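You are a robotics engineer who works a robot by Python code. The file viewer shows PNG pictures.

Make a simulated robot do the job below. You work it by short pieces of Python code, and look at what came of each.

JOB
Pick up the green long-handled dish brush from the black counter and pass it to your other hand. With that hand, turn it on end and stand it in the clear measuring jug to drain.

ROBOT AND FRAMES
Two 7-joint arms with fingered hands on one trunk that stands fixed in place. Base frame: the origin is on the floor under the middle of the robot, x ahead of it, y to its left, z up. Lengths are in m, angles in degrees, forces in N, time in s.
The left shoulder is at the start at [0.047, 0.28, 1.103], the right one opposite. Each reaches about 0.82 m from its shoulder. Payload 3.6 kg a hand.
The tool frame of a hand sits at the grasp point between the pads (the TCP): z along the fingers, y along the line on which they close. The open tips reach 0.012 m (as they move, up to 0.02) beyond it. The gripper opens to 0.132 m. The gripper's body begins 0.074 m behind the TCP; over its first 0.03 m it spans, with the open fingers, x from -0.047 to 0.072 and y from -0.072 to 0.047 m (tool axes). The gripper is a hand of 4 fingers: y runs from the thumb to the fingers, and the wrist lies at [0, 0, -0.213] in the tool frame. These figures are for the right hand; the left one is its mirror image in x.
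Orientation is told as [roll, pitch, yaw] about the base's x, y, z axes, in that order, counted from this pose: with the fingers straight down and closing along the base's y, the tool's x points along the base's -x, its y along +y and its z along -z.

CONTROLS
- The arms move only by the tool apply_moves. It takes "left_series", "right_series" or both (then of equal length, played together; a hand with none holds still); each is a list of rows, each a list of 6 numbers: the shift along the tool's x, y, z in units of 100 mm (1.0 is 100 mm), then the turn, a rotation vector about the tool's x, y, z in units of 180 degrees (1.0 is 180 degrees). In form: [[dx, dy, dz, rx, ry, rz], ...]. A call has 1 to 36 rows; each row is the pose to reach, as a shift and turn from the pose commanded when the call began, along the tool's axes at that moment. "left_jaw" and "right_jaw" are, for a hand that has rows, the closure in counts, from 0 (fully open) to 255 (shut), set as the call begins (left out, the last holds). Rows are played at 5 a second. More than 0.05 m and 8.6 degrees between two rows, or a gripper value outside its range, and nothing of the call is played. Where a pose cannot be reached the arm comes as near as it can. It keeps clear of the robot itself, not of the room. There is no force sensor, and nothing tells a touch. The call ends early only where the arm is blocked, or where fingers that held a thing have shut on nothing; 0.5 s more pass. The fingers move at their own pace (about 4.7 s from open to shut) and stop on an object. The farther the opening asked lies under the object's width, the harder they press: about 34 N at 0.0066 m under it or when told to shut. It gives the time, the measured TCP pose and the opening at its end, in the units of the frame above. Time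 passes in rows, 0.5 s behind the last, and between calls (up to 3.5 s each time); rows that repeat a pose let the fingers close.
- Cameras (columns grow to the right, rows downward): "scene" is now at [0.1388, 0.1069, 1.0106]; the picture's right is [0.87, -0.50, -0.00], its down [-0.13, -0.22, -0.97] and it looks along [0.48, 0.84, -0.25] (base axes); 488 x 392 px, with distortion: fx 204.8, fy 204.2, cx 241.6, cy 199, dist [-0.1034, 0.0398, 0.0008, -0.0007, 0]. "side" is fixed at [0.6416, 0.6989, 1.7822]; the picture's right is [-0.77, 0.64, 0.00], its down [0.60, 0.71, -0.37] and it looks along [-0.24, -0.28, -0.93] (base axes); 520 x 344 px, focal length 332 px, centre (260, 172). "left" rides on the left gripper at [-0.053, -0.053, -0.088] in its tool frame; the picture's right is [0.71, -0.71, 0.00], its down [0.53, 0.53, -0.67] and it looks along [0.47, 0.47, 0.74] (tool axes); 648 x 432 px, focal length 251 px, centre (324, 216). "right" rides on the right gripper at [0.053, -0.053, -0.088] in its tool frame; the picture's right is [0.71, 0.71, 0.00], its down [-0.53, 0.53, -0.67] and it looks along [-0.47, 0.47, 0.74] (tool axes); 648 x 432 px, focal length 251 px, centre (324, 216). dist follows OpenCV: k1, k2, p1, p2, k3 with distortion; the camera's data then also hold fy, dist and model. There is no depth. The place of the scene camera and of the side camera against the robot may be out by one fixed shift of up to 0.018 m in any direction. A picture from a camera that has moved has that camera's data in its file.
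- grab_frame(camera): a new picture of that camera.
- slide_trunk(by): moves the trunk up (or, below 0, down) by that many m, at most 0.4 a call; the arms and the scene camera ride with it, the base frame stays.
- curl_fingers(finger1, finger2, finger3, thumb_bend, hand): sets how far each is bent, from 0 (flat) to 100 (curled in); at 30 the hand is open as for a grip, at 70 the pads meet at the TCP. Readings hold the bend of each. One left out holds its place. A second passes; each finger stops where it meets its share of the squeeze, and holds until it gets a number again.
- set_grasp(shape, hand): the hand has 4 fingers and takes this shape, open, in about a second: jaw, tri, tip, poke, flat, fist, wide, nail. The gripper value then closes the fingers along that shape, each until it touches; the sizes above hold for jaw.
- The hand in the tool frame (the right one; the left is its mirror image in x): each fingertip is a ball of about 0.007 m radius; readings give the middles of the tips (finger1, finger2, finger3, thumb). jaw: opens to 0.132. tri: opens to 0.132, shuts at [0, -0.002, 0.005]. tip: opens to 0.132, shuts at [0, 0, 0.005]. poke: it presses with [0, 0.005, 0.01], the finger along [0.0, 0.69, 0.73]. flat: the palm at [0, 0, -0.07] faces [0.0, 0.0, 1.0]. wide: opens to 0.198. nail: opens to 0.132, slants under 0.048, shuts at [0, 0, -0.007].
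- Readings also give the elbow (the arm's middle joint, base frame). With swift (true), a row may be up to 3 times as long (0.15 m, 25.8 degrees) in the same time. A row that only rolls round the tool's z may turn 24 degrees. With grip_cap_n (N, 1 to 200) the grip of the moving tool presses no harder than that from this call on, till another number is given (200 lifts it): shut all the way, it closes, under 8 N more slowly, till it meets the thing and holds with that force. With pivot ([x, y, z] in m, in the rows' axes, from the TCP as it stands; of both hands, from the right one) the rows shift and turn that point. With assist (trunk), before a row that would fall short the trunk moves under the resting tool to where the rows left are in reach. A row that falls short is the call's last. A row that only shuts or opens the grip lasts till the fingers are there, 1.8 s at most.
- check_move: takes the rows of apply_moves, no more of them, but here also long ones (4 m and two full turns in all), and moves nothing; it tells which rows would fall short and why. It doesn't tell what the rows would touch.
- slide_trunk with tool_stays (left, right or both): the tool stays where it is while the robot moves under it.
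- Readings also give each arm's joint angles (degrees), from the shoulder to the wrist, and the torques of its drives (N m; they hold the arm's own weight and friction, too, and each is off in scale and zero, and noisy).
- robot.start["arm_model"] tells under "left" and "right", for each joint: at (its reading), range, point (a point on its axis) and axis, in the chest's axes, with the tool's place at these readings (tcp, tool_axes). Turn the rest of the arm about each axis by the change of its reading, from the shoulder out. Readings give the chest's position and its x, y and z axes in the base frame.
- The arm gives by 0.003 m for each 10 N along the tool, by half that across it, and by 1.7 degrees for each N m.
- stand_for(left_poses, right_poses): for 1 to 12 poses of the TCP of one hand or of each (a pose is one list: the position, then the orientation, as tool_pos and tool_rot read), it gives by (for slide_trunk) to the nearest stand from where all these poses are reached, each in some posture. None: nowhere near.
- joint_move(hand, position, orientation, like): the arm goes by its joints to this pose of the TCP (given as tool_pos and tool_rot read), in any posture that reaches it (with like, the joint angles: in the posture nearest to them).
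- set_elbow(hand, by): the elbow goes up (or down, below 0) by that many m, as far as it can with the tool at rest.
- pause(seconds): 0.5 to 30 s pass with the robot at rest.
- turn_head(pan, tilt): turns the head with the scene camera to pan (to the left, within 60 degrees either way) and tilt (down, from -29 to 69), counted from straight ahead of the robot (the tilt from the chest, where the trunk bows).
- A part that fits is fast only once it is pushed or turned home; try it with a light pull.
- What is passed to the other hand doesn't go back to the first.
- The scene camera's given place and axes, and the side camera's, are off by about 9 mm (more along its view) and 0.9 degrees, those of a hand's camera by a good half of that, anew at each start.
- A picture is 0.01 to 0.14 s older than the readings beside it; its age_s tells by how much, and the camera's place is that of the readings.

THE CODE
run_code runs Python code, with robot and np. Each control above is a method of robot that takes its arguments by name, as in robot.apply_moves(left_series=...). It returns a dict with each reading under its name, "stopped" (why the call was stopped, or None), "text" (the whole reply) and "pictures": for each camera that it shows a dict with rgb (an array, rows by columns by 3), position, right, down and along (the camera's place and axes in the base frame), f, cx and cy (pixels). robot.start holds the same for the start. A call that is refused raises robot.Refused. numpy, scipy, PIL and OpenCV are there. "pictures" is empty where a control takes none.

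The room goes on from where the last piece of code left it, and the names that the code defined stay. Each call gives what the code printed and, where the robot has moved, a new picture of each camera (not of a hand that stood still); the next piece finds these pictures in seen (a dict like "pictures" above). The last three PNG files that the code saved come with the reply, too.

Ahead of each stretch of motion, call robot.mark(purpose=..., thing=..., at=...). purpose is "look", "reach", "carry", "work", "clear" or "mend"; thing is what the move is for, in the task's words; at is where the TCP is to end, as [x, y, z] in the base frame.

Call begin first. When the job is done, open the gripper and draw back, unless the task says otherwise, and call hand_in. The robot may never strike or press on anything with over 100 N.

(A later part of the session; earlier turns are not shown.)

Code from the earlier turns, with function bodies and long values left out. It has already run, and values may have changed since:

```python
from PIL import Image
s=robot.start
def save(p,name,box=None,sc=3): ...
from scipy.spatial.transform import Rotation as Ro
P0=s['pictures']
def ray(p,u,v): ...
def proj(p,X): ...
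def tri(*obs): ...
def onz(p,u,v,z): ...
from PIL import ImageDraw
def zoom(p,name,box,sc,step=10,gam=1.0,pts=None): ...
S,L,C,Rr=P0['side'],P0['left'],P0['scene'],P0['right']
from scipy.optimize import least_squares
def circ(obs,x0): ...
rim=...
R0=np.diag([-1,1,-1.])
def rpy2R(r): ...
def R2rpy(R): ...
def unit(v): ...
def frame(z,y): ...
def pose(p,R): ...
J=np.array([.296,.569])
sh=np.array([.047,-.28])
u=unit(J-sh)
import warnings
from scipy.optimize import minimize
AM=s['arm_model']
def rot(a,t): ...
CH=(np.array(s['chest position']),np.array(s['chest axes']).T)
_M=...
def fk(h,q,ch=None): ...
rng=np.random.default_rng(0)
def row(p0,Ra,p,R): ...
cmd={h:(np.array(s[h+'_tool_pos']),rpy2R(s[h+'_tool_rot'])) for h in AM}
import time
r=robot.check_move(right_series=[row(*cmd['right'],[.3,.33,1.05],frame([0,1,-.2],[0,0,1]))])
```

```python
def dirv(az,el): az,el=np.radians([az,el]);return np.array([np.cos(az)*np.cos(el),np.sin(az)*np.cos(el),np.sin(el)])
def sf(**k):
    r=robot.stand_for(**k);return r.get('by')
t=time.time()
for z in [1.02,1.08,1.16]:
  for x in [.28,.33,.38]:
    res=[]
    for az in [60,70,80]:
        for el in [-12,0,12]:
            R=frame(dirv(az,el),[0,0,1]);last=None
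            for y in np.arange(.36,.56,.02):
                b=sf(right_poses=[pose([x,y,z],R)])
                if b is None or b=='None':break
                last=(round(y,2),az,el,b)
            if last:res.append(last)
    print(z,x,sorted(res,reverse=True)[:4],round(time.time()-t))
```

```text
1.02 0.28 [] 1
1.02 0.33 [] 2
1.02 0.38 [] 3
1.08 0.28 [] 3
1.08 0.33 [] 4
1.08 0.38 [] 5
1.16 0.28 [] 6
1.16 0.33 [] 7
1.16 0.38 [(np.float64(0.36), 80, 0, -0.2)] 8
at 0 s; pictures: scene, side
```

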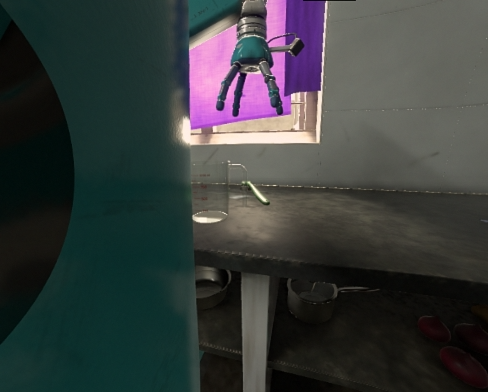

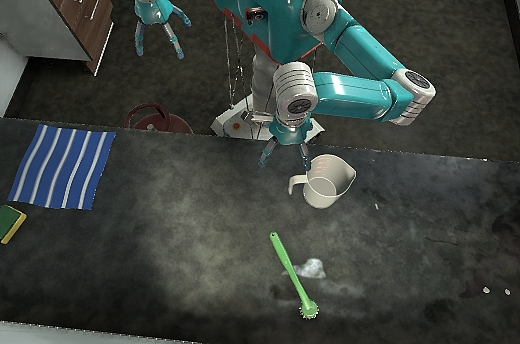

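```python
t=time.time()
for z in [1.02,1.10,1.2]:
  for x in [.24,.30,.36]:
    res=[]
    for az in [85,92,100]:
        for el in [-15,0,15]:
            R=frame(dirv(az,el),[0,0,1]);last=None
            for y in np.arange(.33,.56,.015):
                b=sf(right_poses=[pose([x,y,z],R)])
                if b is None or b=='None':break
                last=(round(float(y),3),az,el,b)
            if last:res.append(last)
    print(z,x,sorted(res,reverse=True)[:4],round(time.time()-t))
for y in [.36,.40,.45]:
    r=robot.check_move(right_series=[row(*cmd['right'],[.3,.30,1.05],frame([0,1,-.2],[0,0,1])),row(*cmd['right'],[.3,y,1.05],frame([0,1,-.2],[0,0,1]))]);print(r['text'])
```

```text
1.02 0.24 [(0.375, 100, 0, -0.3), (0.375, 100, -15, -0.3), (0.375, 92, -15, -0.3), (0.345, 92, 0, 0.0)] 2
1.02 0.3 [(0.375, 100, 0, -0.3), (0.375, 100, -15, -0.3), (0.375, 92, 0, -0.3), (0.36, 92, -15, -0.2)] 5
1.02 0.36 [(0.375, 92, 0, -0.3), (0.36, 100, 0, -0.3), (0.36, 92, -15, -0.3), (0.36, 85, 0, -0.3)] 8
1.1 0.24 [(0.39, 100, 0, -0.3), (0.375, 100, -15, -0.2), (0.375, 92, 0, -0.3), (0.375, 92, -15, -0.2)] 10
1.1 0.3 [(0.375, 100, 0, -0.3), (0.375, 92, 0, -0.3), (0.36, 100, -15, -0.2), (0.36, 92, -15, -0.2)] 13
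1.1 0.36 [(0.36, 92, 0, -0.3), (0.36, 85, 0, -0.3), (0.36, 85, -15, -0.2), (0.345, 100, 0, 0.0)] 15
1.2 0.24 [(0.39, 92, 0, -0.2), (0.375, 100, 0, -0.2), (0.36, 100, 15, -0.3), (0.36, 100, -15, -0.1)] 18
1.2 0.3 [(0.375, 92, 0, -0.2), (0.36, 100, 0, -0.2), (0.36, 85, 0, -0.2), (0.345, 100, 15, 0.0)] 21
1.2 0.36 [(0.36, 85, 0, -0.2), (0.345, 100, 0, 0.1), (0.345, 92, 15, 0.0), (0.345, 92, 0, 0.0)] 24
right hand would fall short: row 2 (row 2: the arm would meet the robot's body; short by 0.01 m and 0.0 degrees; the last pose is in reach with the trunk moved by -0.2 m; with assist the robot looks for a place from which the rows are in reach)
right fingertips at the last pose, as now bent (base frame): [[0.228, 0.364, 1.051], [0.3, 0.378, 1.121], [0.372, 0.363, 1.051], [0.3, 0.349, 0.979]]
right hand would fall short: row 2 (row 2: the arm would meet the robot's body; short by 0.066 m and 0.0 degrees; no clear posture reaches the last pose from here; with assist the robot looks for a place from which the rows are in reach)
right fingertips at the last pose, as now bent (base frame): [[0.228, 0.404, 1.051], [0.3, 0.418, 1.121], [0.372, 0.403, 1.051], [0.3, 0.389, 0.979]]
right hand would fall short: row 2 (row 2: the arm would meet the robot's body; short by 0.112 m and 0.0 degrees; no clear posture reaches the last pose from here; with assist the robot looks for a place from which the rows are in reach)
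right fingertips at the last pose, as now bent (base frame): [[0.228, 0.454, 1.051], [0.3, 0.468, 1.121], [0.372, 0.453, 1.051], [0.3, 0.439, 0.979]]
at 0 s; pictures: scene, side
```

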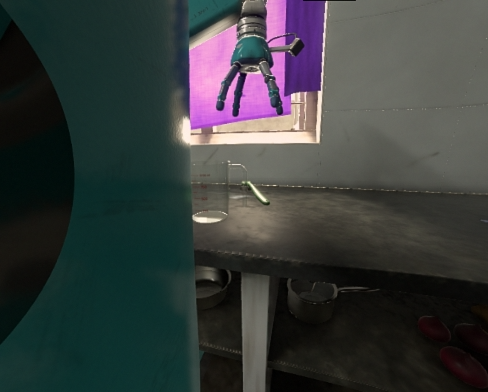

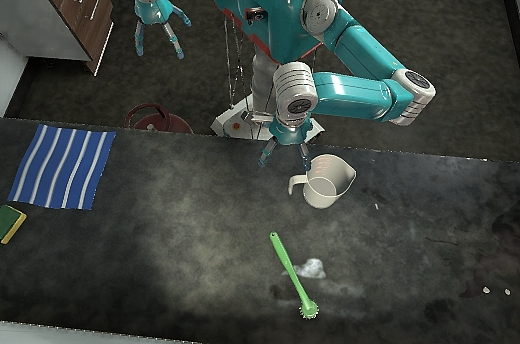

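```python
zoom(S,'a.png',(0,100,520,180),3,step=20,gam=.7)
zoom(C,'b.png',(180,150,488,310),5,step=20,gam=.6)
zoom(Rr,'c.png',(0,110,648,340),2.4,step=20,gam=.7)
for uv in [(10,118.5),(200,134.5),(340,146.3),(500,161)]: print(onz(S,*uv,.83))
for uv in [(440,45),(415,150),(392,232)]: print(onz(L,*uv,.83))
for uv in [(10,322),(190,342)]: print('wall',onz(S,*uv,.83))
```

```text
[ 0.9064 -0.2635  0.83  ]
[0.4634 0.1869 0.83  ]
[0.1481 0.5075 0.83  ]
[-0.1977  0.8652  0.83  ]
[0.2906 0.3599 0.83  ]
[0.1973 0.4486 0.83  ]
[0.0776 0.5716 0.83  ]
wall [1.1706 0.3126 0.83  ]
wall [0.838  0.6538 0.83  ]
at 0 s; pictures: a.png, b.png, c.png
```

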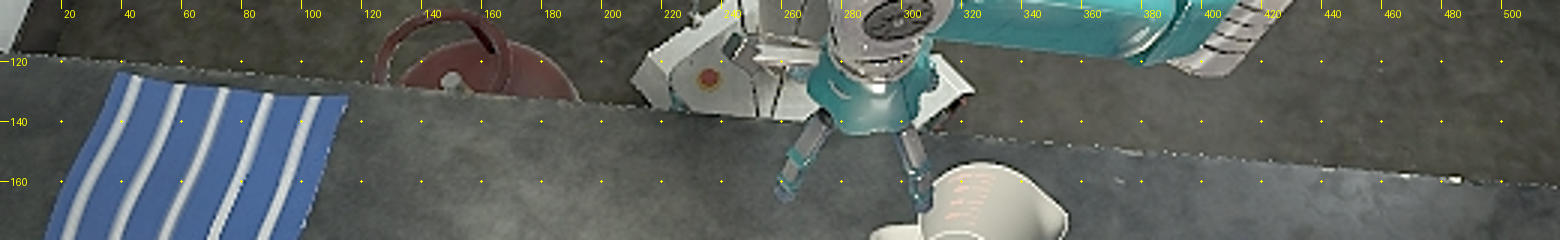

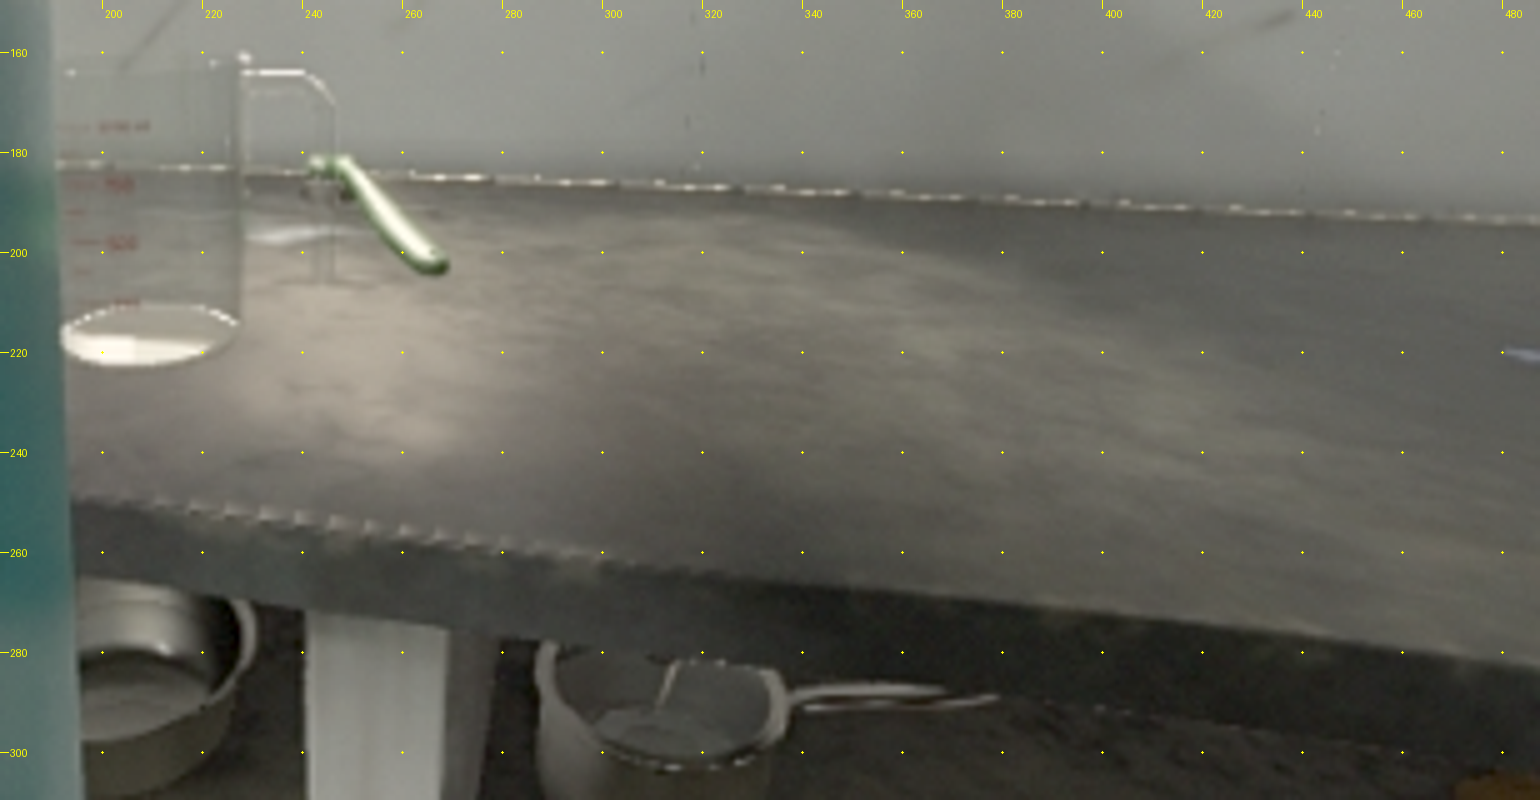

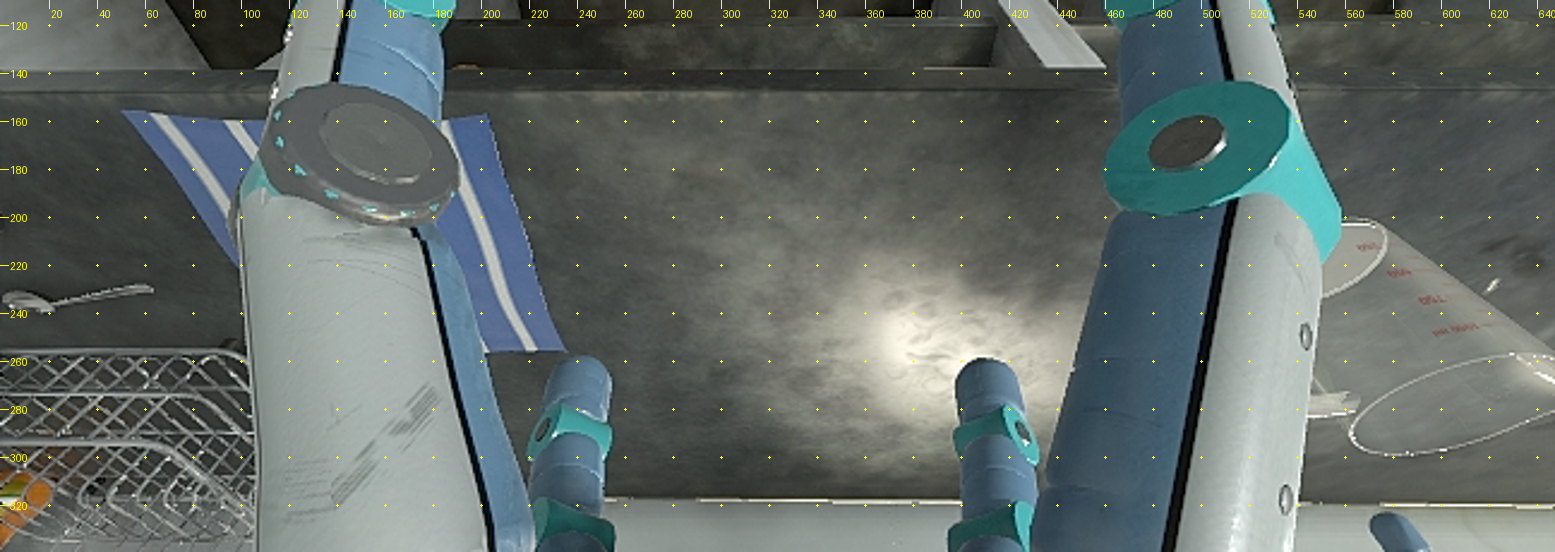

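```python
CAMS=['scene','side','left','right']
for n in CAMS: P0[n]['name']=n
def corr(p,c):
    M=np.stack([p['right'],p['down'],p['along']],1);M2=M@Ro.from_rotvec(c[3:]).as_matrix()
    q=dict(p);q['position']=p['position']+M@c[:3];q['right'],q['down'],q['along']=M2.T;return q
def tips(r,h): return np.array(r[h+'_tool_pos'])+np.array(r[h+'_fingertips'])@rpy2R(r[h+'_tool_rot']).T
TL,TR=tips(s,'left'),tips(s,'right')
known=[(S,TL[0],261,163.7,.8),(S,TL[1],306.7,167,.8),(S,TR[0],188.3,23.8,.8),(S,TR[1],180,55.5,.8),(S,TR[2],139.8,52.5,.8),
(C,TL[0],279.2,111.2,.7),(C,TL[1],235,113.2,.7),(C,TL[2],219.5,106.8,.7),(C,TL[3],274.3,103.2,.7),
(L,TL[0],161,83,3),(L,TL[3],471,82,3),(L,TL[1],237,266.5,1.5),(L,TL[2],403.5,266,1.5),
(Rr,TR[2],241,270,1.5),(Rr,TR[1],410.5,271,1.5),(Rr,TR[3],164,85,3),(Rr,TR[0],488,85,3),(Rr,TL[3],577,328,1.5)]
pts={'hole':([.49,.58,.84],[(S,272.6,234.2,.6),(L,184.5,67.5,.8),(C,266,200.5,.8)]),
'head':([.545,.79,.87],[(S,309,308.8,.8),(L,78.5,157.5,1),(C,245,181.5,1)]),
'crumb':([.19,.71,.83],[(S,376.2,206,.6),(L,300,233.7,.6),(Rr,622,228,.8)]),
'hend':([.38,.52,.864],[(S,289.7,193,.8),(L,293,105,1.5),(C,244.3,205.5,1)]),
'spout':([.238,.61,.965],[(S,355,173,1),(L,317,260,1.5)]),
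'cl1':([.82,-.15,.83],[(S,39,124,.8),(Rr,50.5,155.5,.8)]),
'cl2':([.65,.03,.83],[(S,115.5,131.7,.8),(Rr,202.5,157,.8)]),
'cl3':([.85,.2,.83],[(S,91,209,.8),(Rr,235,255.7,.8),(C,480,220,1.5)])}
flat={'crumb':.001,'cl1':.002,'cl2':.002,'cl3':.002}
edge=[(S,200,134.5),(S,340,146.3),(S,484,159.5),(S,20,119),(L,440,52),(L,415,146),(L,389,240),(Rr,20,147.5),(Rr,300,146.5),(Rr,600,146),(C,220,251.5),(C,300,262),(C,440,276.5)]
wall=[(S,10,322),(S,190,342),(L,60,192),(L,100,237),(C,200,182.3),(C,320,187),(C,480,193.5),(Rr,260,317.5),(Rr,390,318.5),(Rr,600,318.7)]
bot=[(L,310,129),(L,341.5,157),(L,311,185),(L,278,158),(L,290,134.5),(L,330,135.5),(L,330,179.5),(L,290,178.5),(S,318,177),(S,335.3,192),(S,320,207.5),(S,303,191),(Rr,577.3,210),(Rr,560,229),(Rr,565,201),(C,192.3,217),(C,227.7,215),(C,208,222),(C,210,210.7)]
def ba(verbose=True):
    global CAL,PT,G
    names=list(pts)
    g0=[.83,.46,1.05,np.pi/4,.296,.569,.97,.057,.048]
    x0=np.r_[np.zeros(24),g0,np.concatenate([pts[n][0] for n in names])]
    def f(x,lab=False):
        cal={n:x[6*i:6*i+6] for i,n in enumerate(CAMS)};cache={}
        def cc(p):
            if id(p) not in cache: cache[id(p)]=corr(p,cal[p['name']])
            return cache[id(p)]
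        zc,de,dw,an,jx,jy,zr,rr,rb=x[24:33];X=dict(zip(names,x[33:].reshape(-1,3)));r=[]
        for n in CAMS:
            sg=[.009,.009,.012]+[.01]*3 if n in('scene','side') else [.003,.003,.004]+[.006]*3
            r.append((n,cal[n]/sg))
        for p,T,u_,v_,sg in known:r.append(('k'+p['name'],(proj(cc(p),T)-[u_,v_])/sg))
        for n in names:
            for p,u_,v_,sg in pts[n][1]:r.append((n+p['name'],(proj(cc(p),X[n])-[u_,v_])/sg))
            if n in flat:r.append((n+'z',[(X[n][2]-zc-flat[n])/.001]))
        def imp(p,u_,v_,z,g):
            def h(a,b):
                o,d=ray(cc(p),a,b);return g(o+d*(z-o[2])/d[2])
            h0=h(u_,v_);return h0/np.hypot(h(u_+.5,v_)-h(u_-.5,v_),h(u_,v_+.5)-h(u_,v_-.5))
        nn=np.array([np.cos(an),np.sin(an),0])
        r.append(('edge',[imp(*o,zc,lambda Q:Q@nn-de) for o in edge]))
        r.append(('wall',[imp(*o,zc,lambda Q:Q@nn-dw)/1.5 for o in wall]))
        r.append(('rim',[imp(*o,zr,lambda Q:np.hypot(Q[0]-jx,Q[1]-jy)-rr)/.8 for o in rim]))
        r.append(('bot',[imp(*o,zc+.003,lambda Q:np.hypot(Q[0]-jx,Q[1]-jy)-rb) for o in bot]))
        return r if lab else np.concatenate([np.ravel(a) for _,a in r])
    o=least_squares(f,x0,x_scale=.01,loss='soft_l1',f_scale=1.5)
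    sd=np.sqrt(np.diag(np.linalg.inv(o.jac.T@o.jac)))
    CAL={n:o.x[6*i:6*i+6] for i,n in enumerate(CAMS)};G=o.x[24:33];PT=dict(zip(names,o.x[33:].reshape(-1,3)))
    for n in CAMS:print(n,CAL[n].round(4))
    print('zc,edge,wall,ang,jx,jy,zr,rr,rb',G.round(4),sd[24:33].round(4))
    for i,n in enumerate(names):print(n,PT[n].round(4),sd[33+3*i:36+3*i].round(4))
    if verbose:
        for n,a in f(o.x,True):
            if np.abs(a).max()>1.5:print('  res',n,np.round(a,1))
ba()
def K(p): return corr(p,CAL[p['name']])
```

```text
scene [-0.0104  0.0068 -0.0221 -0.0161 -0.0048  0.0178]
side [ 0.0094 -0.0024  0.0099  0.0031 -0.001  -0.0108]
left [ 0.0014  0.0006 -0.0026 -0.0048 -0.0008  0.0009]
right [ 0.002  -0.0009  0.0036 -0.0053 -0.011  -0.0016]
zc,edge,wall,ang,jx,jy,zr,rr,rb [0.8204 0.4518 1.0468 0.7847 0.2918 0.5728 0.9656 0.0587 0.0487] [0.0016 0.0011 0.0033 0.0029 0.001  0.0012 0.0012 0.0004 0.0006]
hole [0.4825 0.5832 0.8345] [0.0013 0.0017 0.0027]
head [0.5357 0.7908 0.8516] [0.0019 0.003  0.0029]
crumb [0.1896 0.7115 0.8212] [0.0019 0.0023 0.0019]
hend [0.3681 0.5218 0.8517] [0.0017 0.0021 0.0031]
spout [0.2329 0.6133 0.9643] [0.003  0.0026 0.0037]
cl1 [ 0.8361 -0.178   0.8223] [0.0032 0.0025 0.0019]
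cl2 [0.6577 0.0051 0.8223] [0.0022 0.0017 0.0019]
cl3 [0.847  0.1834 0.8225] [0.0029 0.002  0.0019]
  res scene [-1.2  0.8 -1.8 -1.6 -0.5  1.8]
  res right [ 0.7 -0.3  0.9 -0.9 -1.8 -0.3]
  res kright [-2.8 -1. ]
  res kright [1.7 1.6]
  res bot [-0.4  0.4  0.1  0.3 -0.4  0.3  0.5  0.3  0.   0.2 -0.3 -0.3  0.2 -0.1
  0.2 -1.8  0.1 -1.2 -0.5]
at 0 s; pictures: none, as the robot has not moved
```

```python
from scipy.ndimage import map_coordinates
def avg(n,k=6):
    ps=[robot.grab_frame(camera=n)['pictures'][n] for _ in range(k)]
    p=dict(ps[-1]);p['rgb']=np.mean([np.asarray(q['rgb'],float) for q in ps],0);p['name']=n;return p
Sa,Ca=avg('side'),avg('scene')
def ortho(p,o,e1,e2,r1,r2,res=.00025):
    a=np.arange(*r1,res);b=np.arange(*r2,res)[::-1];A,B=np.meshgrid(a,b)
    X=np.array(o)+A[...,None]*e1+B[...,None]*e2;uv=proj(K(p),X.reshape(-1,3))
    im=np.stack([map_coordinates(np.asarray(p['rgb'],float)[...,c],[uv[:,1],uv[:,0]],order=3) for c in range(3)],1).reshape(*A.shape,3)
    return np.clip(im,0,255),a,b
def showo(im,a,b,name,gam=1,step=.01):
    I=Image.fromarray((255*(im/255)**gam).astype(np.uint8));d=ImageDraw.Draw(I);res=a[1]-a[0]
    for x in np.arange(np.ceil(a[0]/step),a[-1]/step):
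        X=(x*step-a[0])/res;d.text((X,0),'%d'%round(x*step*1000),fill='yellow')
        for y in np.arange(np.ceil(b[-1]/step),b[0]/step):
            Y=(b[0]-y*step)/res;d.ellipse([X-1,Y-1,X+1,Y+1],fill='red');d.text((0,Y),'%d'%round(y*step*1000),fill='yellow')
    if name:I.save(name)
    return I
e1=unit(PT['head']-PT['hole']);e2=unit(np.cross([0,0,1],e1));print(np.linalg.norm(PT['head']-PT['hole']),np.degrees(np.arctan2(e1[1],e1[0])),np.degrees(np.arcsin(e1[2])))
im,a,b=ortho(Sa,PT['hole'],e1,e2,(-.03,.26),(-.04,.04));showo(im,a,b,'a.png')
g=im[...,1]-(im[...,0]+im[...,2])/2
for sx in np.arange(0,.24,.01):
    col=g[:,np.argmin(abs(a-sx))];m=b[col>col.max()*.45];print(round(sx,2),round(m.max()-m.min(),4),round((m.max()+m.min())/2,4),end=' | ')
eh=unit([e1[0],e1[1],0]);Z=np.array([0,0,1.])
im,a,b=ortho(Ca,[*PT['hole'][:2],G[0]],eh,Z,(-.03,.26),(-.02,.08));showo(im,a,b,'b.png',.7)
zoom(Ca,'c.png',(220,155,280,215),18,gam=.7)
```

```text
0.2149548009640918 75.61212595114061 4.559142036716594
0.0 0.0228 -0.0019 | 0.01 0.024 -0.0017 | 0.02 0.0245 -0.0015 | 0.03 0.025 -0.0015 | 0.04 0.0258 -0.0016 | 0.05 0.0255 -0.0015 | 0.06 0.026 -0.0015 | 0.07 0.0255 -0.0015 | 0.08 0.0243 -0.0016 | 0.09 0.023 -0.0012 | 0.1 0.0205 -0.0012 | 0.11 0.0195 -0.0012 | 0.12 0.0185 -0.001 | 0.13 0.0175 -0.0012 | 0.14 0.016 -0.0015 | 0.15 0.0163 -0.0009 | 0.16 0.017 -0.0007 | 0.17 0.018 -0.0007 | 0.18 0.0195 -0.0007 | 0.19 0.0208 -0.0009 | 0.2 0.0305 -0.0015 | 0.21 0.0418 -0.0019 | 0.22 0.0403 -0.0021 | 0.23 0.024 -0.0035 |
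at 0 s; pictures: a.png, b.png, c.png
```

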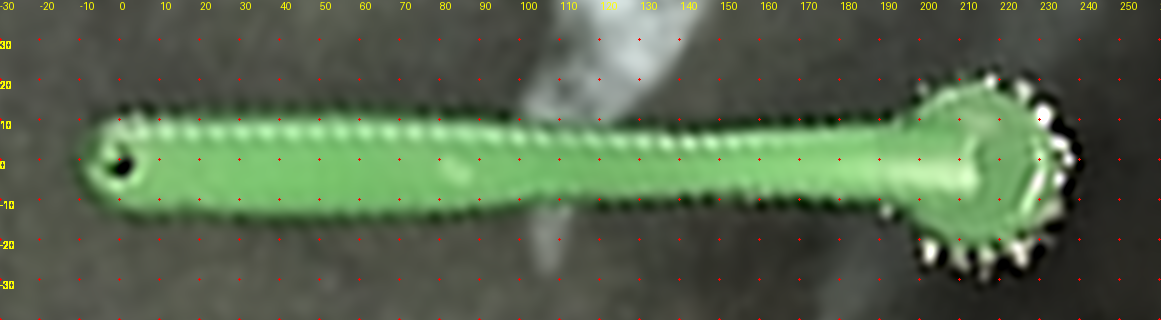

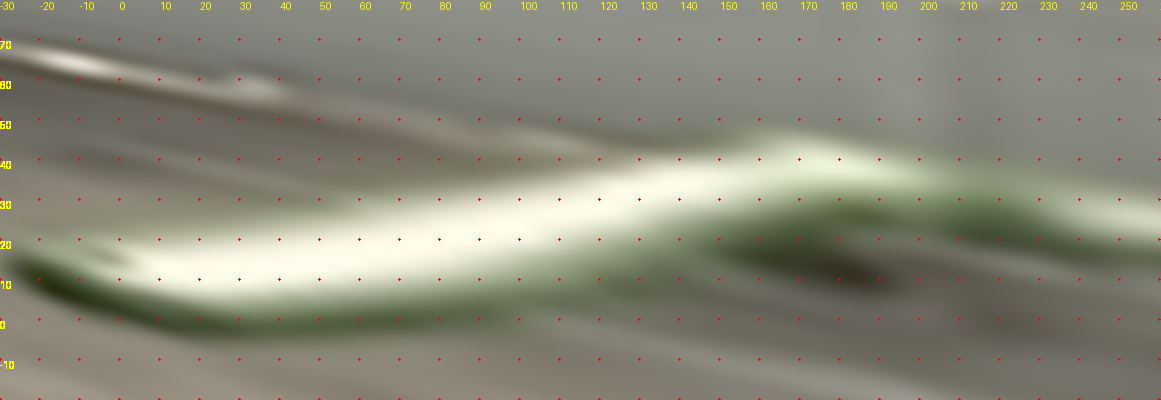

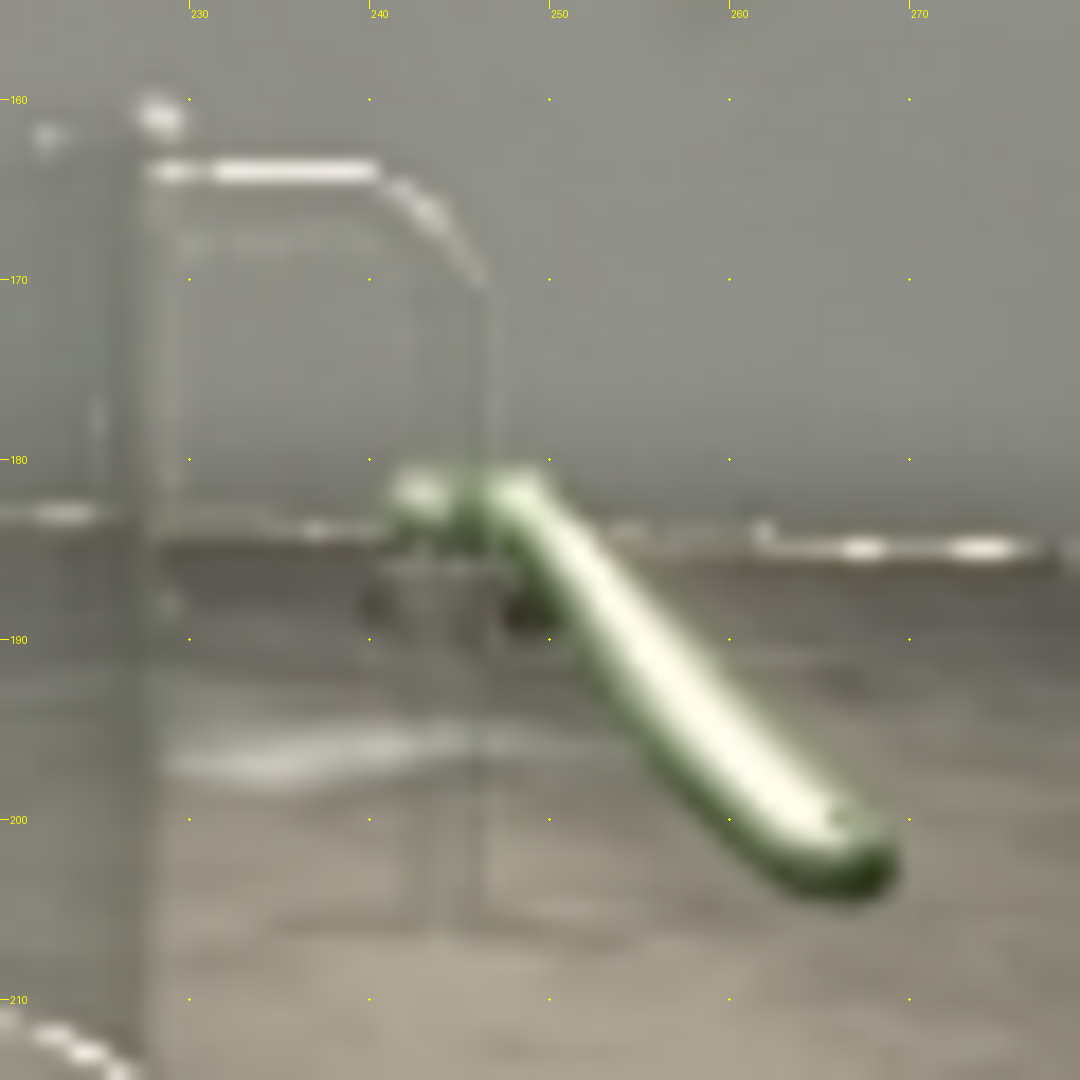

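```python
def hand(h,z,cam):
    # tool rotation with fingers along z and the hand camera standing out toward cam
    z=unit(z);c=np.array(cam,float);c=unit(c-z*(c@z))
    ct=unit([-1,-1,0]) if h=='left' else unit([1,-1,0])
    return np.stack([c,np.cross(z,c),z],1)@np.stack([ct,np.cross(Z,ct),Z],1).T
def Rz(a): return rot(Z,np.radians(a))
ZC=G[0];JC=np.array([G[4],G[5],ZC])
b1=dirv(75.7,6);b2=unit(np.cross(Z,b1));b3=np.cross(b1,b2)
gc=np.array([*PT['hole'][:2],ZC])+eh*.047-b2*.001+Z*.0115
RG=hand('left',-b3,-b2);PG=gc+b3*.005
print(PG,R2rpy(RG))
def chk(Ls=None,Rs=None):
    k={}
    if Ls:k['left_series']=[row(*cmd['left'],*w) for w in Ls]
    if Rs:k['right_series']=[row(*cmd['right'],*w) for w in Rs]
    try: return ' / '.join(l for l in robot.check_move(**k)['text'].split('\n') if 'fingertips' not in l)
    except Exception as e: return 'REF '+str(e)
def ik(h,p,R,q0,w=.002):
    lo,hi=np.array(AM[h]['range']).T;q0=np.clip(q0,lo+.01,hi-.01)
    def f(q):
        a,B,_=fk(h,q);return np.r_[(a-p)*100,Ro.from_matrix(B@R.T).as_rotvec()*30,(q-q0)*w,(q-(lo+hi)/2)/(hi-lo)*w*40]
    o=least_squares(f,q0,bounds=(lo,hi));return o.x,np.linalg.norm(o.fun[:6])
from scipy.spatial.transform import Slerp
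def iks(h,W,q):
    prev=cmd[h]
    for p,R in W:
        sl=Slerp([0,1],Ro.from_matrix([prev[1],R]))
        for t in np.linspace(.2,1,5): q,e=ik(h,prev[0]+(p-prev[0])*t,sl(t).as_matrix(),q)
        print('  ',h,np.round(p,3),q.round(0),round(e,2),'elbow',fk(h,q)[2][3].round(2));prev=(p,R)
haz,hel=22,-30
d=dirv(haz,hel);hb=dirv(haz-90,0);HL=np.array([.52,.30,1.0]);HR=HL+hb*.166
RHL=hand('left',d,-np.cross(-d,hb))
print('left cam dir at handover',RHL@unit([-1,-1,0]))
hp=JC+dirv(-34.3,0)*.096+Z*.085
for camd in ['side','top']:
    RJ=hand('left',dirv(55.7,-10),dirv(-34.3,0) if camd=='side' else Z)
    JI=np.array([.52,.22,ZC]);th=-125
    WL=[(PG+b3*.08,RG),(PG,RG),(PG+Z*.12,RG),(HL,RHL),(HL-d*.06,RHL),(hp-RJ[:,2]*.07,RJ),(hp,RJ),(JI+Rz(th)@(hp-JC),Rz(th)@RJ)]
    print(camd,chk(WL));iks('left',WL,np.array(AM['left']['at']))
```

```text
[0.49497594 0.62801091 0.83688223] [ 4.25040347 -4.23875609 30.54263322]
left cam dir at handover [-0.46359193 -0.1873033  -0.8660254 ]
side left hand would fall short: row 6, 7, 8 (row 6: joint 4, 6 at its end (1 is at the shoulder); short by 0.227 m and 103.0 degrees; another posture of the arm reaches the last pose; with assist the robot looks for a place from which the rows are in reach)
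   left [0.493 0.62  0.916] [  55.   76.  -38.   63. -103.   96.  -63.] 0.0 elbow [0.2  0.55 1.09]
   left [0.495 0.628 0.837] [  50.   73.  -43.   58. -103.   86.  -65.] 0.0 elbow [0.21 0.55 1.06]
   left [0.495 0.628 0.957] [  63.   78.  -44.   59. -100.   98.  -66.] 0.0 elbow [0.21 0.55 1.12]
   left [0.52 0.3  1.  ] [  80.   69.  -73.  131. -147.   96. -124.] 0.0 elbow [0.27 0.51 1.14]
   left [0.472 0.281 1.03 ] [  84.   69.  -71.  140. -140.  106. -119.] 0.0 elbow [0.27 0.5  1.16]
   left [0.332 0.462 0.918] [ 106.   54. -147.  144. -137.  115.   45.] 3.02 elbow [0.31 0.43 1.21]
   left [0.371 0.519 0.905] [  99.   70. -147.  137. -162.  113.   28.] 0.0 elbow [0.26 0.5  1.18]
   left [0.43  0.186 0.905] [ 139.  -23. -147.  144. -164.  110.   59.] 24.35 elbow [0.22 0.02 1.21]
top left hand would fall short: row 6, 7, 8 (row 6: joint 3, 4 at its end (1 is at the shoulder); short by 0.211 m and 170.0 degrees; another posture of the arm reaches the last pose; with assist the robot looks for a place from which the rows are in reach)
   left [0.493 0.62  0.916] [  55.   76.  -38.   63. -103.   96.  -63.] 0.0 elbow [0.2  0.55 1.09]
   left [0.495 0.628 0.837] [  50.   73.  -43.   58. -103.   86.  -65.] 0.0 elbow [0.21 0.55 1.06]
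   left [0.495 0.628 0.957] [  63.   78.  -44.   59. -100.   98.  -66.] 0.0 elbow [0.21 0.55 1.12]
   left [0.52 0.3  1.  ] [  80.   69.  -73.  131. -147.   96. -124.] 0.0 elbow [0.27 0.51 1.14]
   left [0.472 0.281 1.03 ] [  84.   69.  -71.  140. -140.  106. -119.] 0.0 elbow [0.27 0.5  1.16]
   left [0.332 0.462 0.918] [  99.   14. -147.  144.  -99.  115. -172.] 11.84 elbow [0.36 0.24 1.11]
   left [0.371 0.519 0.905] [  99.   20. -147.  144. -103.  115. -172.] 17.54 elbow [0.36 0.27 1.13]
   left [0.43  0.186 0.905] [ 157.  -23. -147.  144. -164.   99. -172.] 29.59 elbow [0.16 0.01 1.26]
at 0 s; pictures: scene, side
```

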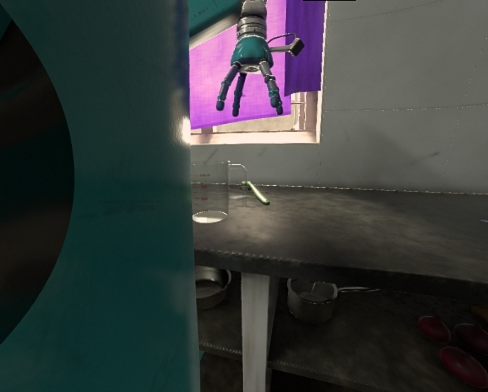

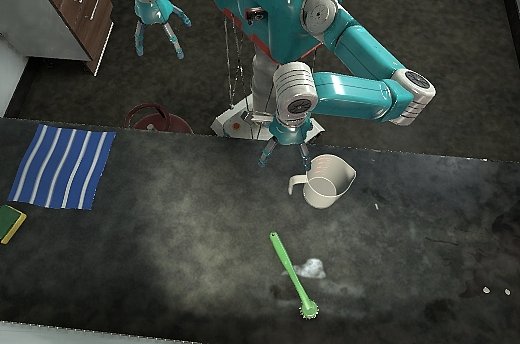

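```python
def fam(h,p,R,n=24):
    lo,hi=np.array(AM[h]['range']).T;out=[]
    for k in range(n):
        q,e=ik(h,p,R,rng.uniform(lo,hi),w=.0005)
        if e<.05: out.append(np.r_[q,100*fk(h,q)[2][3],np.min(np.minimum(q-lo,hi-q))])
    out=np.array(out)
    return out[np.argsort(out[:,0])].round(0).astype(int) if len(out) else out
np.set_printoptions(linewidth=160,suppress=True)
RJ=hand('left',dirv(55.7,-15),dirv(-34.3,0))
for dz in [0,.12]:
    print('trunk',dz,'pre');print(fam('left',hp-RJ[:,2]*.04-Z*dz,RJ))
    print('grasp');print(fam('left',hp-Z*dz,RJ))
for th in [-45,-120]:
    print(th);print(fam('left',JI+Rz(th)@(hp-JC),Rz(th)@RJ))
```

```text
trunk 0 pre
[[  -6    9    3  144  -46  -82   84    1   33   79    0]
 [  -5   -1    7  144  133   74 -103    1   28   78    0]
 [  -4  -10   12  144  134   67 -111    3   23   79    0]
 [  -3   43  -13  144  145  106  -68    3   49   86    0]
 [  -3   44  -13  144  145  106  -68    3   49   86    0]
 [  -3   44  -13  144  145  106  -68    3   49   87    0]
 [  -3   44  -13  144  145  107  -68    3   49   87    0]
 [  -3   44  -13  144  -35 -107  113    3   50   87    0]
 [  -3   44  -13  144  -35 -107  113    3   50   87    0]
 [  -3   44  -13  144  -35 -107  113    3   50   87    0]
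 [  -3  -12   14  144  -46  -65   68    3   22   79    0]
 [  -3  -13   14  144  -46  -65   67    3   22   79    0]]
grasp
[[  -5   36   -3  138  146   94  -73    2   47   84    6]
 [  -5   40   -5  138  147   96  -70    2   48   85    6]
 [  -5   18    6  138  -39  -82   91    2   38   80    6]
 [  -4   13    8  138  140   79  -93    2   36   79    6]
 [   5   69  -26  138  164  110  -40    7   57   97    0]
 [   5   69  -26  138  164  110  -40    7   57   97    0]
 [   5   69  -26  138  164  110  -40    7   57   97    0]
 [   9  -23   33  139  143   53 -128    8   17   81    0]
 [   9  -23   33  138  -37  -52   52    8   17   81    0]
 [  46   87  -79  140    2 -113  172   14   58  110    0]
 [  46   87  -79  140    2 -113  172   14   58  110    0]
 [  46   87  -79  140    2 -113  172   14   58  110    0]
 [  80   85 -119  139    9 -112 -172   19   56  115    0]
 [ 102  -23  147  139   32  -47  -59   30    9  108    0]
 [ 102  -23  147  139   32  -47  -59   30    9  108    0]
 [ 102  -23  147  139   32  -47  -59   30    9  108    0]
 [ 102  -23  147  139   32  -47  -59   30    9  108    0]]
trunk 0.12 pre
[[ -17    7   -1  126  -57  -64  107   -5   32   80   18]
 [ -17   -2    4  126  -58  -56  102   -5   27   79   18]
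 [ -16   -4    5  126  122   55  -79   -5   26   79   18]
 [ -16   -5    6  126  122   53  -81   -4   26   79   18]
 [ -16   -8    8  126  -58  -51   97   -4   24   79   15]
 [ -16   20   -9  126  -53  -76  116   -5   38   81   18]
 [ -14  -17   14  126  -57  -43   91   -3   20   80    6]
 [ -12  -23   19  126  -55  -37   84   -1   17   81    0]
 [ -11   37  -21  126  133   90  -52   -2   46   84   18]
 [  -8   44  -27  127  -43  -96  134    0   49   86   17]
 [  -5   49  -31  127  140  100  -41    2   51   88   15]
 [  -5   49  -31  127  -40 -100  139    2   51   88   15]
 [   6   61  -48  127  -30 -110  152    7   54   93    5]
 [  12   64  -55  128  -26 -112  158    9   55   94    3]
 [  17   66  -62  128  157  114  -17   11   55   96    1]
 [  79   56 -140  127 -158  115   40   30   47  109    0]
 [  84   50 -147  127   28 -112 -133   32   44  110    0]]
grasp
[[ -13    9    4  120  -52  -61  108   -3   33   79   24]
 [ -13    5    6  120  127   57  -75   -3   31   79   24]
 [ -12    1    9  120  127   54  -78   -2   29   79   24]
 [ -12   -2   11  120  127   51  -81   -2   28   79   21]
 [  -4   52  -29  121  -35  -95  142    3   52   89   20]
 [  -3  -23   30  121  -48  -33   77    3   18   80    0]
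 [  -3  -23   30  121  132   33 -103    3   18   80    0]
 [  23   71  -67  122  -17 -108  169   12   56   98    3]
 [  24   71  -69  122  -16 -108  170   13   56   99    2]
 [  49   73 -100  122   -3 -111 -172   19   55  104    0]
 [  64   69 -119  122    5 -111 -161   23   53  106    4]
 [  78   61 -138  121 -164  108   34   28   49  109    0]
 [  83   55 -147  121 -158  105   42   30   46  110    0]
 [  83   55 -147  121 -158  105   42   30   46  110    0]]
-45
[[  11  -23  -18  112  -50  -54   68    9   15   82    0]
 [  11  -23  -18  112  130   54 -112    9   15   82    0]
 [  18   -7  -27  112  134   68  -98   13   22   81   16]
 [  19   -5  -29  113  -45  -70   84   14   24   81   18]
 [  25    4  -35  113  139   78  -87   17   28   82   25]
 [  32   14  -43  113  145   86  -77   21   32   84   19]
 [  49   28  -61  114  -21  -97  124   28   37   91   18]
 [  55   31  -68  114  164  100  -49   30   37   95    0]
 [  56   31  -69  114  -15 -100  132   30   38   95   15]
 [  64   33  -77  114   -9 -102  141   32   38   99   13]
 [  76   35  -90  114    0 -103  154   34   37  104   12]
 [  82   34  -96  114    6 -103  162   35   35  107   10]
 [  90   33 -104  114   12 -101  170   36   34  111    2]
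 [  95   31 -110  114 -164  100   -4   36   32  113    0]
 [  95   31 -110  114 -164  100   -4   36   32  113    0]
 [ 100   29 -115  114 -160   98    1   36   30  115    4]
 [ 105   26 -121  114   25  -95 -172   36   28  118    0]
 [ 115   19 -131  114 -148   89   20   35   23  121   16]
 [ 120   13 -137  113 -143   84   27   33   19  123   10]]
-120
[[  10   16    9  121   78  -78    1   10   37   80   23]
 [  10   44  -10  121   92  -48    4   10   49   87   23]
 [  18   -8   28  121 -116  104  172   13   24   80    0]
 [  25  -18   39  122 -124  115  165   16   19   82    0]
 [  25  -18   39  122 -124  115  165   16   19   82    0]
 [  31   75  -49  122  -39   13  150   15   57  103   22]
 [  41   79  -61  122   -3   10  116   16   57  106   22]
 [  42   79  -63  122    3   10  111   17   57  106   22]
 [  46   80  -68  122   15   10   99   17   57  107   22]
 [  46   80  -68  122 -164  -10  -82   17   57  107    0]
 [  46   80  -68  122 -164  -10  -82   17   57  107    0]
 [  63   82  -89  123   52   15   64   19   56  111   21]]
at 0 s; pictures: none, as the robot has not moved
```

```python
for cam in ['left','right','top']:
  for JIx in [.46,.50,.54,.58]:
    JI=np.array([JIx,.74-JIx,ZC]);az=56
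    def RI(el):
        c={'left':dirv(az+90,0),'right':dirv(az-90,0),'top':Z}[cam];return hand('right',dirv(az,el),c)
    d=dirv(40,-45);hb=dirv(-50,0);up=np.cross(hb,d)
    RH=hand('right',d,{'left':up,'right':-up,'top':hb}[cam])
    W=[(np.array([.6,.08,1.03]),RH),(JI+dirv(az,0)*.04+Z*.385,RI(-12)),(JI+dirv(az,0)*.085+Z*.2,RI(-30))]
    print(cam,JIx,chk(None,W))
    if JIx==.54: iks('right',W,np.array(AM['right']['at']))
```

```text
left 0.46 right hand would fall short: row 1, 2, 3 (row 1: joint 7 at its end (1 is at the shoulder); short by 0.006 m and 6.0 degrees; no clear posture reaches the last pose from here; with assist the robot looks for a place from which the rows are in reach)
left 0.5 right hand would fall short: row 1, 2, 3 (row 1: joint 7 at its end (1 is at the shoulder); short by 0.006 m and 6.0 degrees; no clear posture reaches the last pose from here; with assist the robot looks for a place from which the rows are in reach)
left 0.54 right hand would fall short: row 1, 2, 3 (row 1: joint 7 at its end (1 is at the shoulder); short by 0.006 m and 6.0 degrees; no clear posture reaches the last pose from here; with assist the robot looks for a place from which the rows are in reach)
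   right [0.6  0.08 1.03] [ 123.   26. -110.   81.   90.  -28. -172.] 1.46 elbow [ 0.33 -0.25  1.27]
   right [0.562 0.233 1.205] [ 134.   15. -112.   67.    3.   -5. -172.] 0.0 elbow [ 0.29 -0.17  1.31]
   right [0.588 0.27  1.02 ] [ 122.   -7. -127.   40.   -1.   12. -161.] 0.0 elbow [ 0.3  -0.09  1.19]
left 0.58 right hand would fall short: row 1, 2, 3 (row 1: joint 7 at its end (1 is at the shoulder); short by 0.006 m and 6.0 degrees; no clear posture reaches the last pose from here; it does with the tool turned by [12.0, -21.0, -18.0] degrees about the base axes; with assist the robot looks for a place from which the rows are in reach)
right 0.46 right hand would fall short: row 2, 3 (row 2: the arm would meet the robot's body; short by 0.034 m and 11.0 degrees; no clear posture reaches the last pose from here; with assist the robot looks for a place from which the rows are in reach)
right 0.5 right hand would fall short: row 3 (row 3: the arm would meet the robot's body; short by 0.107 m and 11.0 degrees; no clear posture reaches the last pose from here; with assist the robot looks for a place from which the rows are in reach)
right 0.54 right hand would fall short: row 3 (row 3: the arm would meet the robot's body; short by 0.031 m and 3.0 degrees; no clear posture reaches the last pose from here; with assist the robot looks for a place from which the rows are in reach)
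   right [0.6  0.08 1.03] [ 88.  21. -55.  76.  59. -67. -13.] 0.0 elbow [ 0.36 -0.27  1.1 ]
   right [0.562 0.233 1.205] [112.  17. -74.  67.  60. -25. -87.] 0.0 elbow [ 0.34 -0.21  1.22]
   right [0.588 0.27  1.02 ] [ 102.   -3.  -74.   40.   82.  -30. -121.] 0.0 elbow [ 0.33 -0.13  1.13]
right 0.58 every row is in reach
top 0.46 right hand would fall short: row 2, 3 (row 2: the arm would meet the robot's body; short by 0.252 m and 209.0 degrees; no clear posture reaches the last pose from here; with assist the robot looks for a place from which the rows are in reach)
top 0.5 right hand would fall short: row 2, 3 (row 2: the arm would meet the robot's body; short by 0.218 m and 208.0 degrees; no clear posture reaches the last pose from here; with assist the robot looks for a place from which the rows are in reach)
top 0.54 right hand would fall short: row 2, 3 (row 2: the arm would meet the robot's body; short by 0.188 m and 208.0 degrees; no clear posture reaches the last pose from here; with assist the robot looks for a place from which the rows are in reach)
   right [0.6  0.08 1.03] [  93.   24.  -63.   76.   65.  -61. -100.] 0.0 elbow [ 0.36 -0.28  1.13]
   right [0.562 0.233 1.205] [ 118.   18.  -85.   67.   61.  -18. -166.] 0.0 elbow [ 0.33 -0.2   1.25]
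   right [0.588 0.27  1.02 ] [ 121.   -1. -116.   53.   90.   -7. -172.] 2.34 elbow [ 0.31 -0.12  1.21]
top 0.58 right hand would fall short: row 2, 3 (row 2: the arm would meet the robot's body; short by 0.167 m and 208.0 degrees; no clear posture reaches the last pose from here; it does with the tool turned by [12.0, -21.0, -18.0] degrees about the base axes; with assist the robot looks for a place from which the rows are in reach)
at 0 s; pictures: scene, side
```

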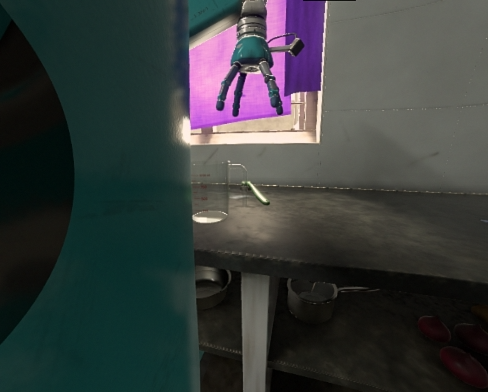

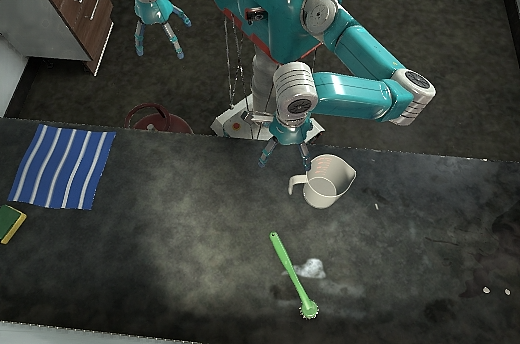

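```python
def handover(haz,hel,PL,sep=.166):
    d=dirv(haz,hel);hb=dirv(haz-90,0);up=np.cross(hb,d)
    return (PL,hand('left',d,-up)),(PL+hb*sep,hand('right',d,-up))
for az in [56,66,76]:
  for JIx in [.50,.53,.56,.59]:
    JI=np.array([JIx,.745-JIx,ZC])
    RI=lambda el:hand('right',dirv(az,el),dirv(az-90,0))
    W=[handover(35,-40,np.array([.5,.3,1.0]))[1],(JI+dirv(az,0)*.04+Z*.385,RI(-12)),(JI+dirv(az,0)*.085+Z*.2,RI(-28))]
    print(az,JIx,chk(None,W)[:140])
RJ=hand('left',-Z,dirv(-34.3,0));JI=np.array([.55,.195,ZC])
W=[(JC+Z*.2,RJ),(JC+Z*.125,RJ),(JC+Z*.16,RJ),(JI+Z*.16,Rz(10)@RJ),(JI+Z*.125,Rz(10)@RJ),(JI+Z*.25,Rz(10)@RJ),(PG+b3*.1,RG),(PG,RG)]
print(chk(W));iks('left',W,np.array(AM['left']['at']))
for haz,hel,PL in [(35,-40,[.48,.32,.98]),(20,-45,[.50,.32,.98]),(10,-50,[.52,.32,1.0]),(30,-45,[.54,.26,.96]),(25,-40,[.52,.32,1.08])]:
    a,b=handover(haz,hel,np.array(PL))
    print(haz,hel,b[0].round(2),chk([(PG+Z*.1,RG),a,a],[cmd['right'],(b[0]-b[1][:,2]*.06,b[1]),b]))
    iks('left',[(PG+Z*.1,RG),a],np.array(AM['left']['at']));iks('right',[b],np.array(AM['right']['at']))
```

```text
56 0.5 right hand would fall short: row 3 (row 3: the arm would meet the robot's body; short by 0.129 m and 12.0 degrees; no clear posture reaches 
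56 0.53 right hand would fall short: row 3 (row 3: the arm would meet the robot's body; short by 0.071 m and 7.0 degrees; no clear posture reaches t
56 0.56 right hand would fall short: row 3 (row 3: the arm would meet the robot's body; short by 0.021 m and 2.0 degrees; no clear posture reaches t
56 0.59 every row is in reach
66 0.5 right hand would fall short: row 3 (row 3: the arm would meet the robot's body; short by 0.12 m and 12.0 degrees; no clear posture reaches t
66 0.53 right hand would fall short: row 3 (row 3: the arm would meet the robot's body; short by 0.05 m and 4.0 degrees; no clear posture reaches th
66 0.56 right hand would fall short: row 3 (row 3: the arm would meet the robot's body; short by 0.022 m and 2.0 degrees; no clear posture reaches t
66 0.59 right hand would fall short: row 3 (row 3: the arm would meet the robot's body; short by 0.016 m and 1.0 degrees; no clear posture reaches t
76 0.5 right hand would fall short: row 3 (row 3: the arm would meet the robot's body; short by 0.098 m and 10.0 degrees; no clear posture reaches 
76 0.53 right hand would fall short: row 3 (row 3: the arm would meet the robot's body; short by 0.062 m and 6.0 degrees; no clear posture reaches t
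76 0.56 right hand would fall short: row 3 (row 3: the arm would meet the robot's body; short by 0.049 m and 4.0 degrees; no clear posture reaches t
76 0.59 right hand would fall short: row 3 (row 3: joint 7 at its end (1 is at the shoulder); short by 0.098 m and 10.0 degrees; no clear posture re
every row is in reach
   left [0.292 0.573 1.02 ] [ 41. 128. -47. 107. -58.  79. -80.] 0.0 elbow [0.01 0.54 1.27]
   left [0.292 0.573 0.945] [ 36. 125. -53. 111. -63.  67. -78.] 0.0 elbow [0.02 0.55 1.26]
   left [0.292 0.573 0.98 ] [ 37. 128. -49. 110. -60.  72. -80.] 0.0 elbow [0.01 0.55 1.27]
   left [0.55  0.195 0.98 ] [ 86.  43. -58.  75. -92. 103. -20.] 0.0 elbow [0.34 0.39 1.13]
   left [0.55  0.195 0.945] [ 85.  44. -63.  77. -92.  98. -20.] 0.0 elbow [0.34 0.39 1.12]
   left [0.55  0.195 1.07 ] [ 98.  44. -62.  68. -84. 108. -23.] 0.0 elbow [0.34 0.37 1.19]
   left [0.492 0.618 0.936] [ 70.  83. -65.  64. -89.  89. -62.] 0.0 elbow [0.2  0.55 1.14]
   left [0.495 0.628 0.837] [ 61.  77. -67.  59. -89.  77. -64.] 0.0 elbow [0.21 0.55 1.1 ]
35 -40 [0.58 0.18 0.98] every row is in reach
   left [0.495 0.628 0.937] [  58.   76.  -38.   59. -104.   98.  -66.] 0.0 elbow [0.21 0.55 1.1 ]
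   left [0.48 0.32 0.98] [  76.   68.  -66.  132. -135.  108. -117.] 0.0 elbow [0.27 0.5  1.12]
   right [0.575 0.184 0.98 ] [ 91.   5. -64.  66.  45. -60.   5.] 0.0 elbow [ 0.35 -0.18  1.09]
20 -45 [0.56 0.16 0.98] every row is in reach
   left [0.495 0.628 0.937] [  58.   76.  -38.   59. -104.   98.  -66.] 0.0 elbow [0.21 0.55 1.1 ]
   left [0.5  0.32 0.98] [  70.   74.  -59.  130. -131.   91. -135.] 0.0 elbow [0.24 0.53 1.12]
   right [0.557 0.164 0.98 ] [ 96.   4. -68.  67.  46. -74.  21.] 0.0 elbow [ 0.35 -0.17  1.11]
10 -50 [0.55 0.16 1.  ] every row is in reach
   left [0.495 0.628 0.937] [  58.   76.  -38.   59. -104.   98.  -66.] 0.0 elbow [0.21 0.55 1.1 ]
   left [0.52 0.32 1.  ] [  70.   76.  -53.  123. -121.   83. -152.] 0.0 elbow [0.23 0.54 1.13]
   right [0.549 0.157 1.   ] [102.   1. -67.  61.  53. -81.  26.] 0.0 elbow [ 0.34 -0.14  1.14]
30 -45 [0.62 0.12 0.96] every row is in reach
   left [0.495 0.628 0.937] [  58.   76.  -38.   59. -104.   98.  -66.] 0.0 elbow [0.21 0.55 1.1 ]
   left [0.54 0.26 0.96] [  80.   56.  -70.  115. -133.  100. -123.] 0.0 elbow [0.31 0.46 1.12]
   right [0.623 0.116 0.96 ] [ 88.  10. -63.  63.  50. -61.  -1.] 0.0 elbow [ 0.36 -0.21  1.08]
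25 -40 [0.59 0.17 1.08] every row is in reach
   left [0.495 0.628 0.937] [  58.   76.  -38.   59. -104.   98.  -66.] 0.0 elbow [0.21 0.55 1.1 ]
   left [0.52 0.32 1.08] [  83.   72.  -56.  123. -125.  100. -138.] 0.0 elbow [0.25 0.51 1.17]
   right [0.59 0.17 1.08] [104.   5. -61.  59.  52. -69.   9.] 0.0 elbow [ 0.34 -0.16  1.16]
at 0 s; pictures: scene, side
```

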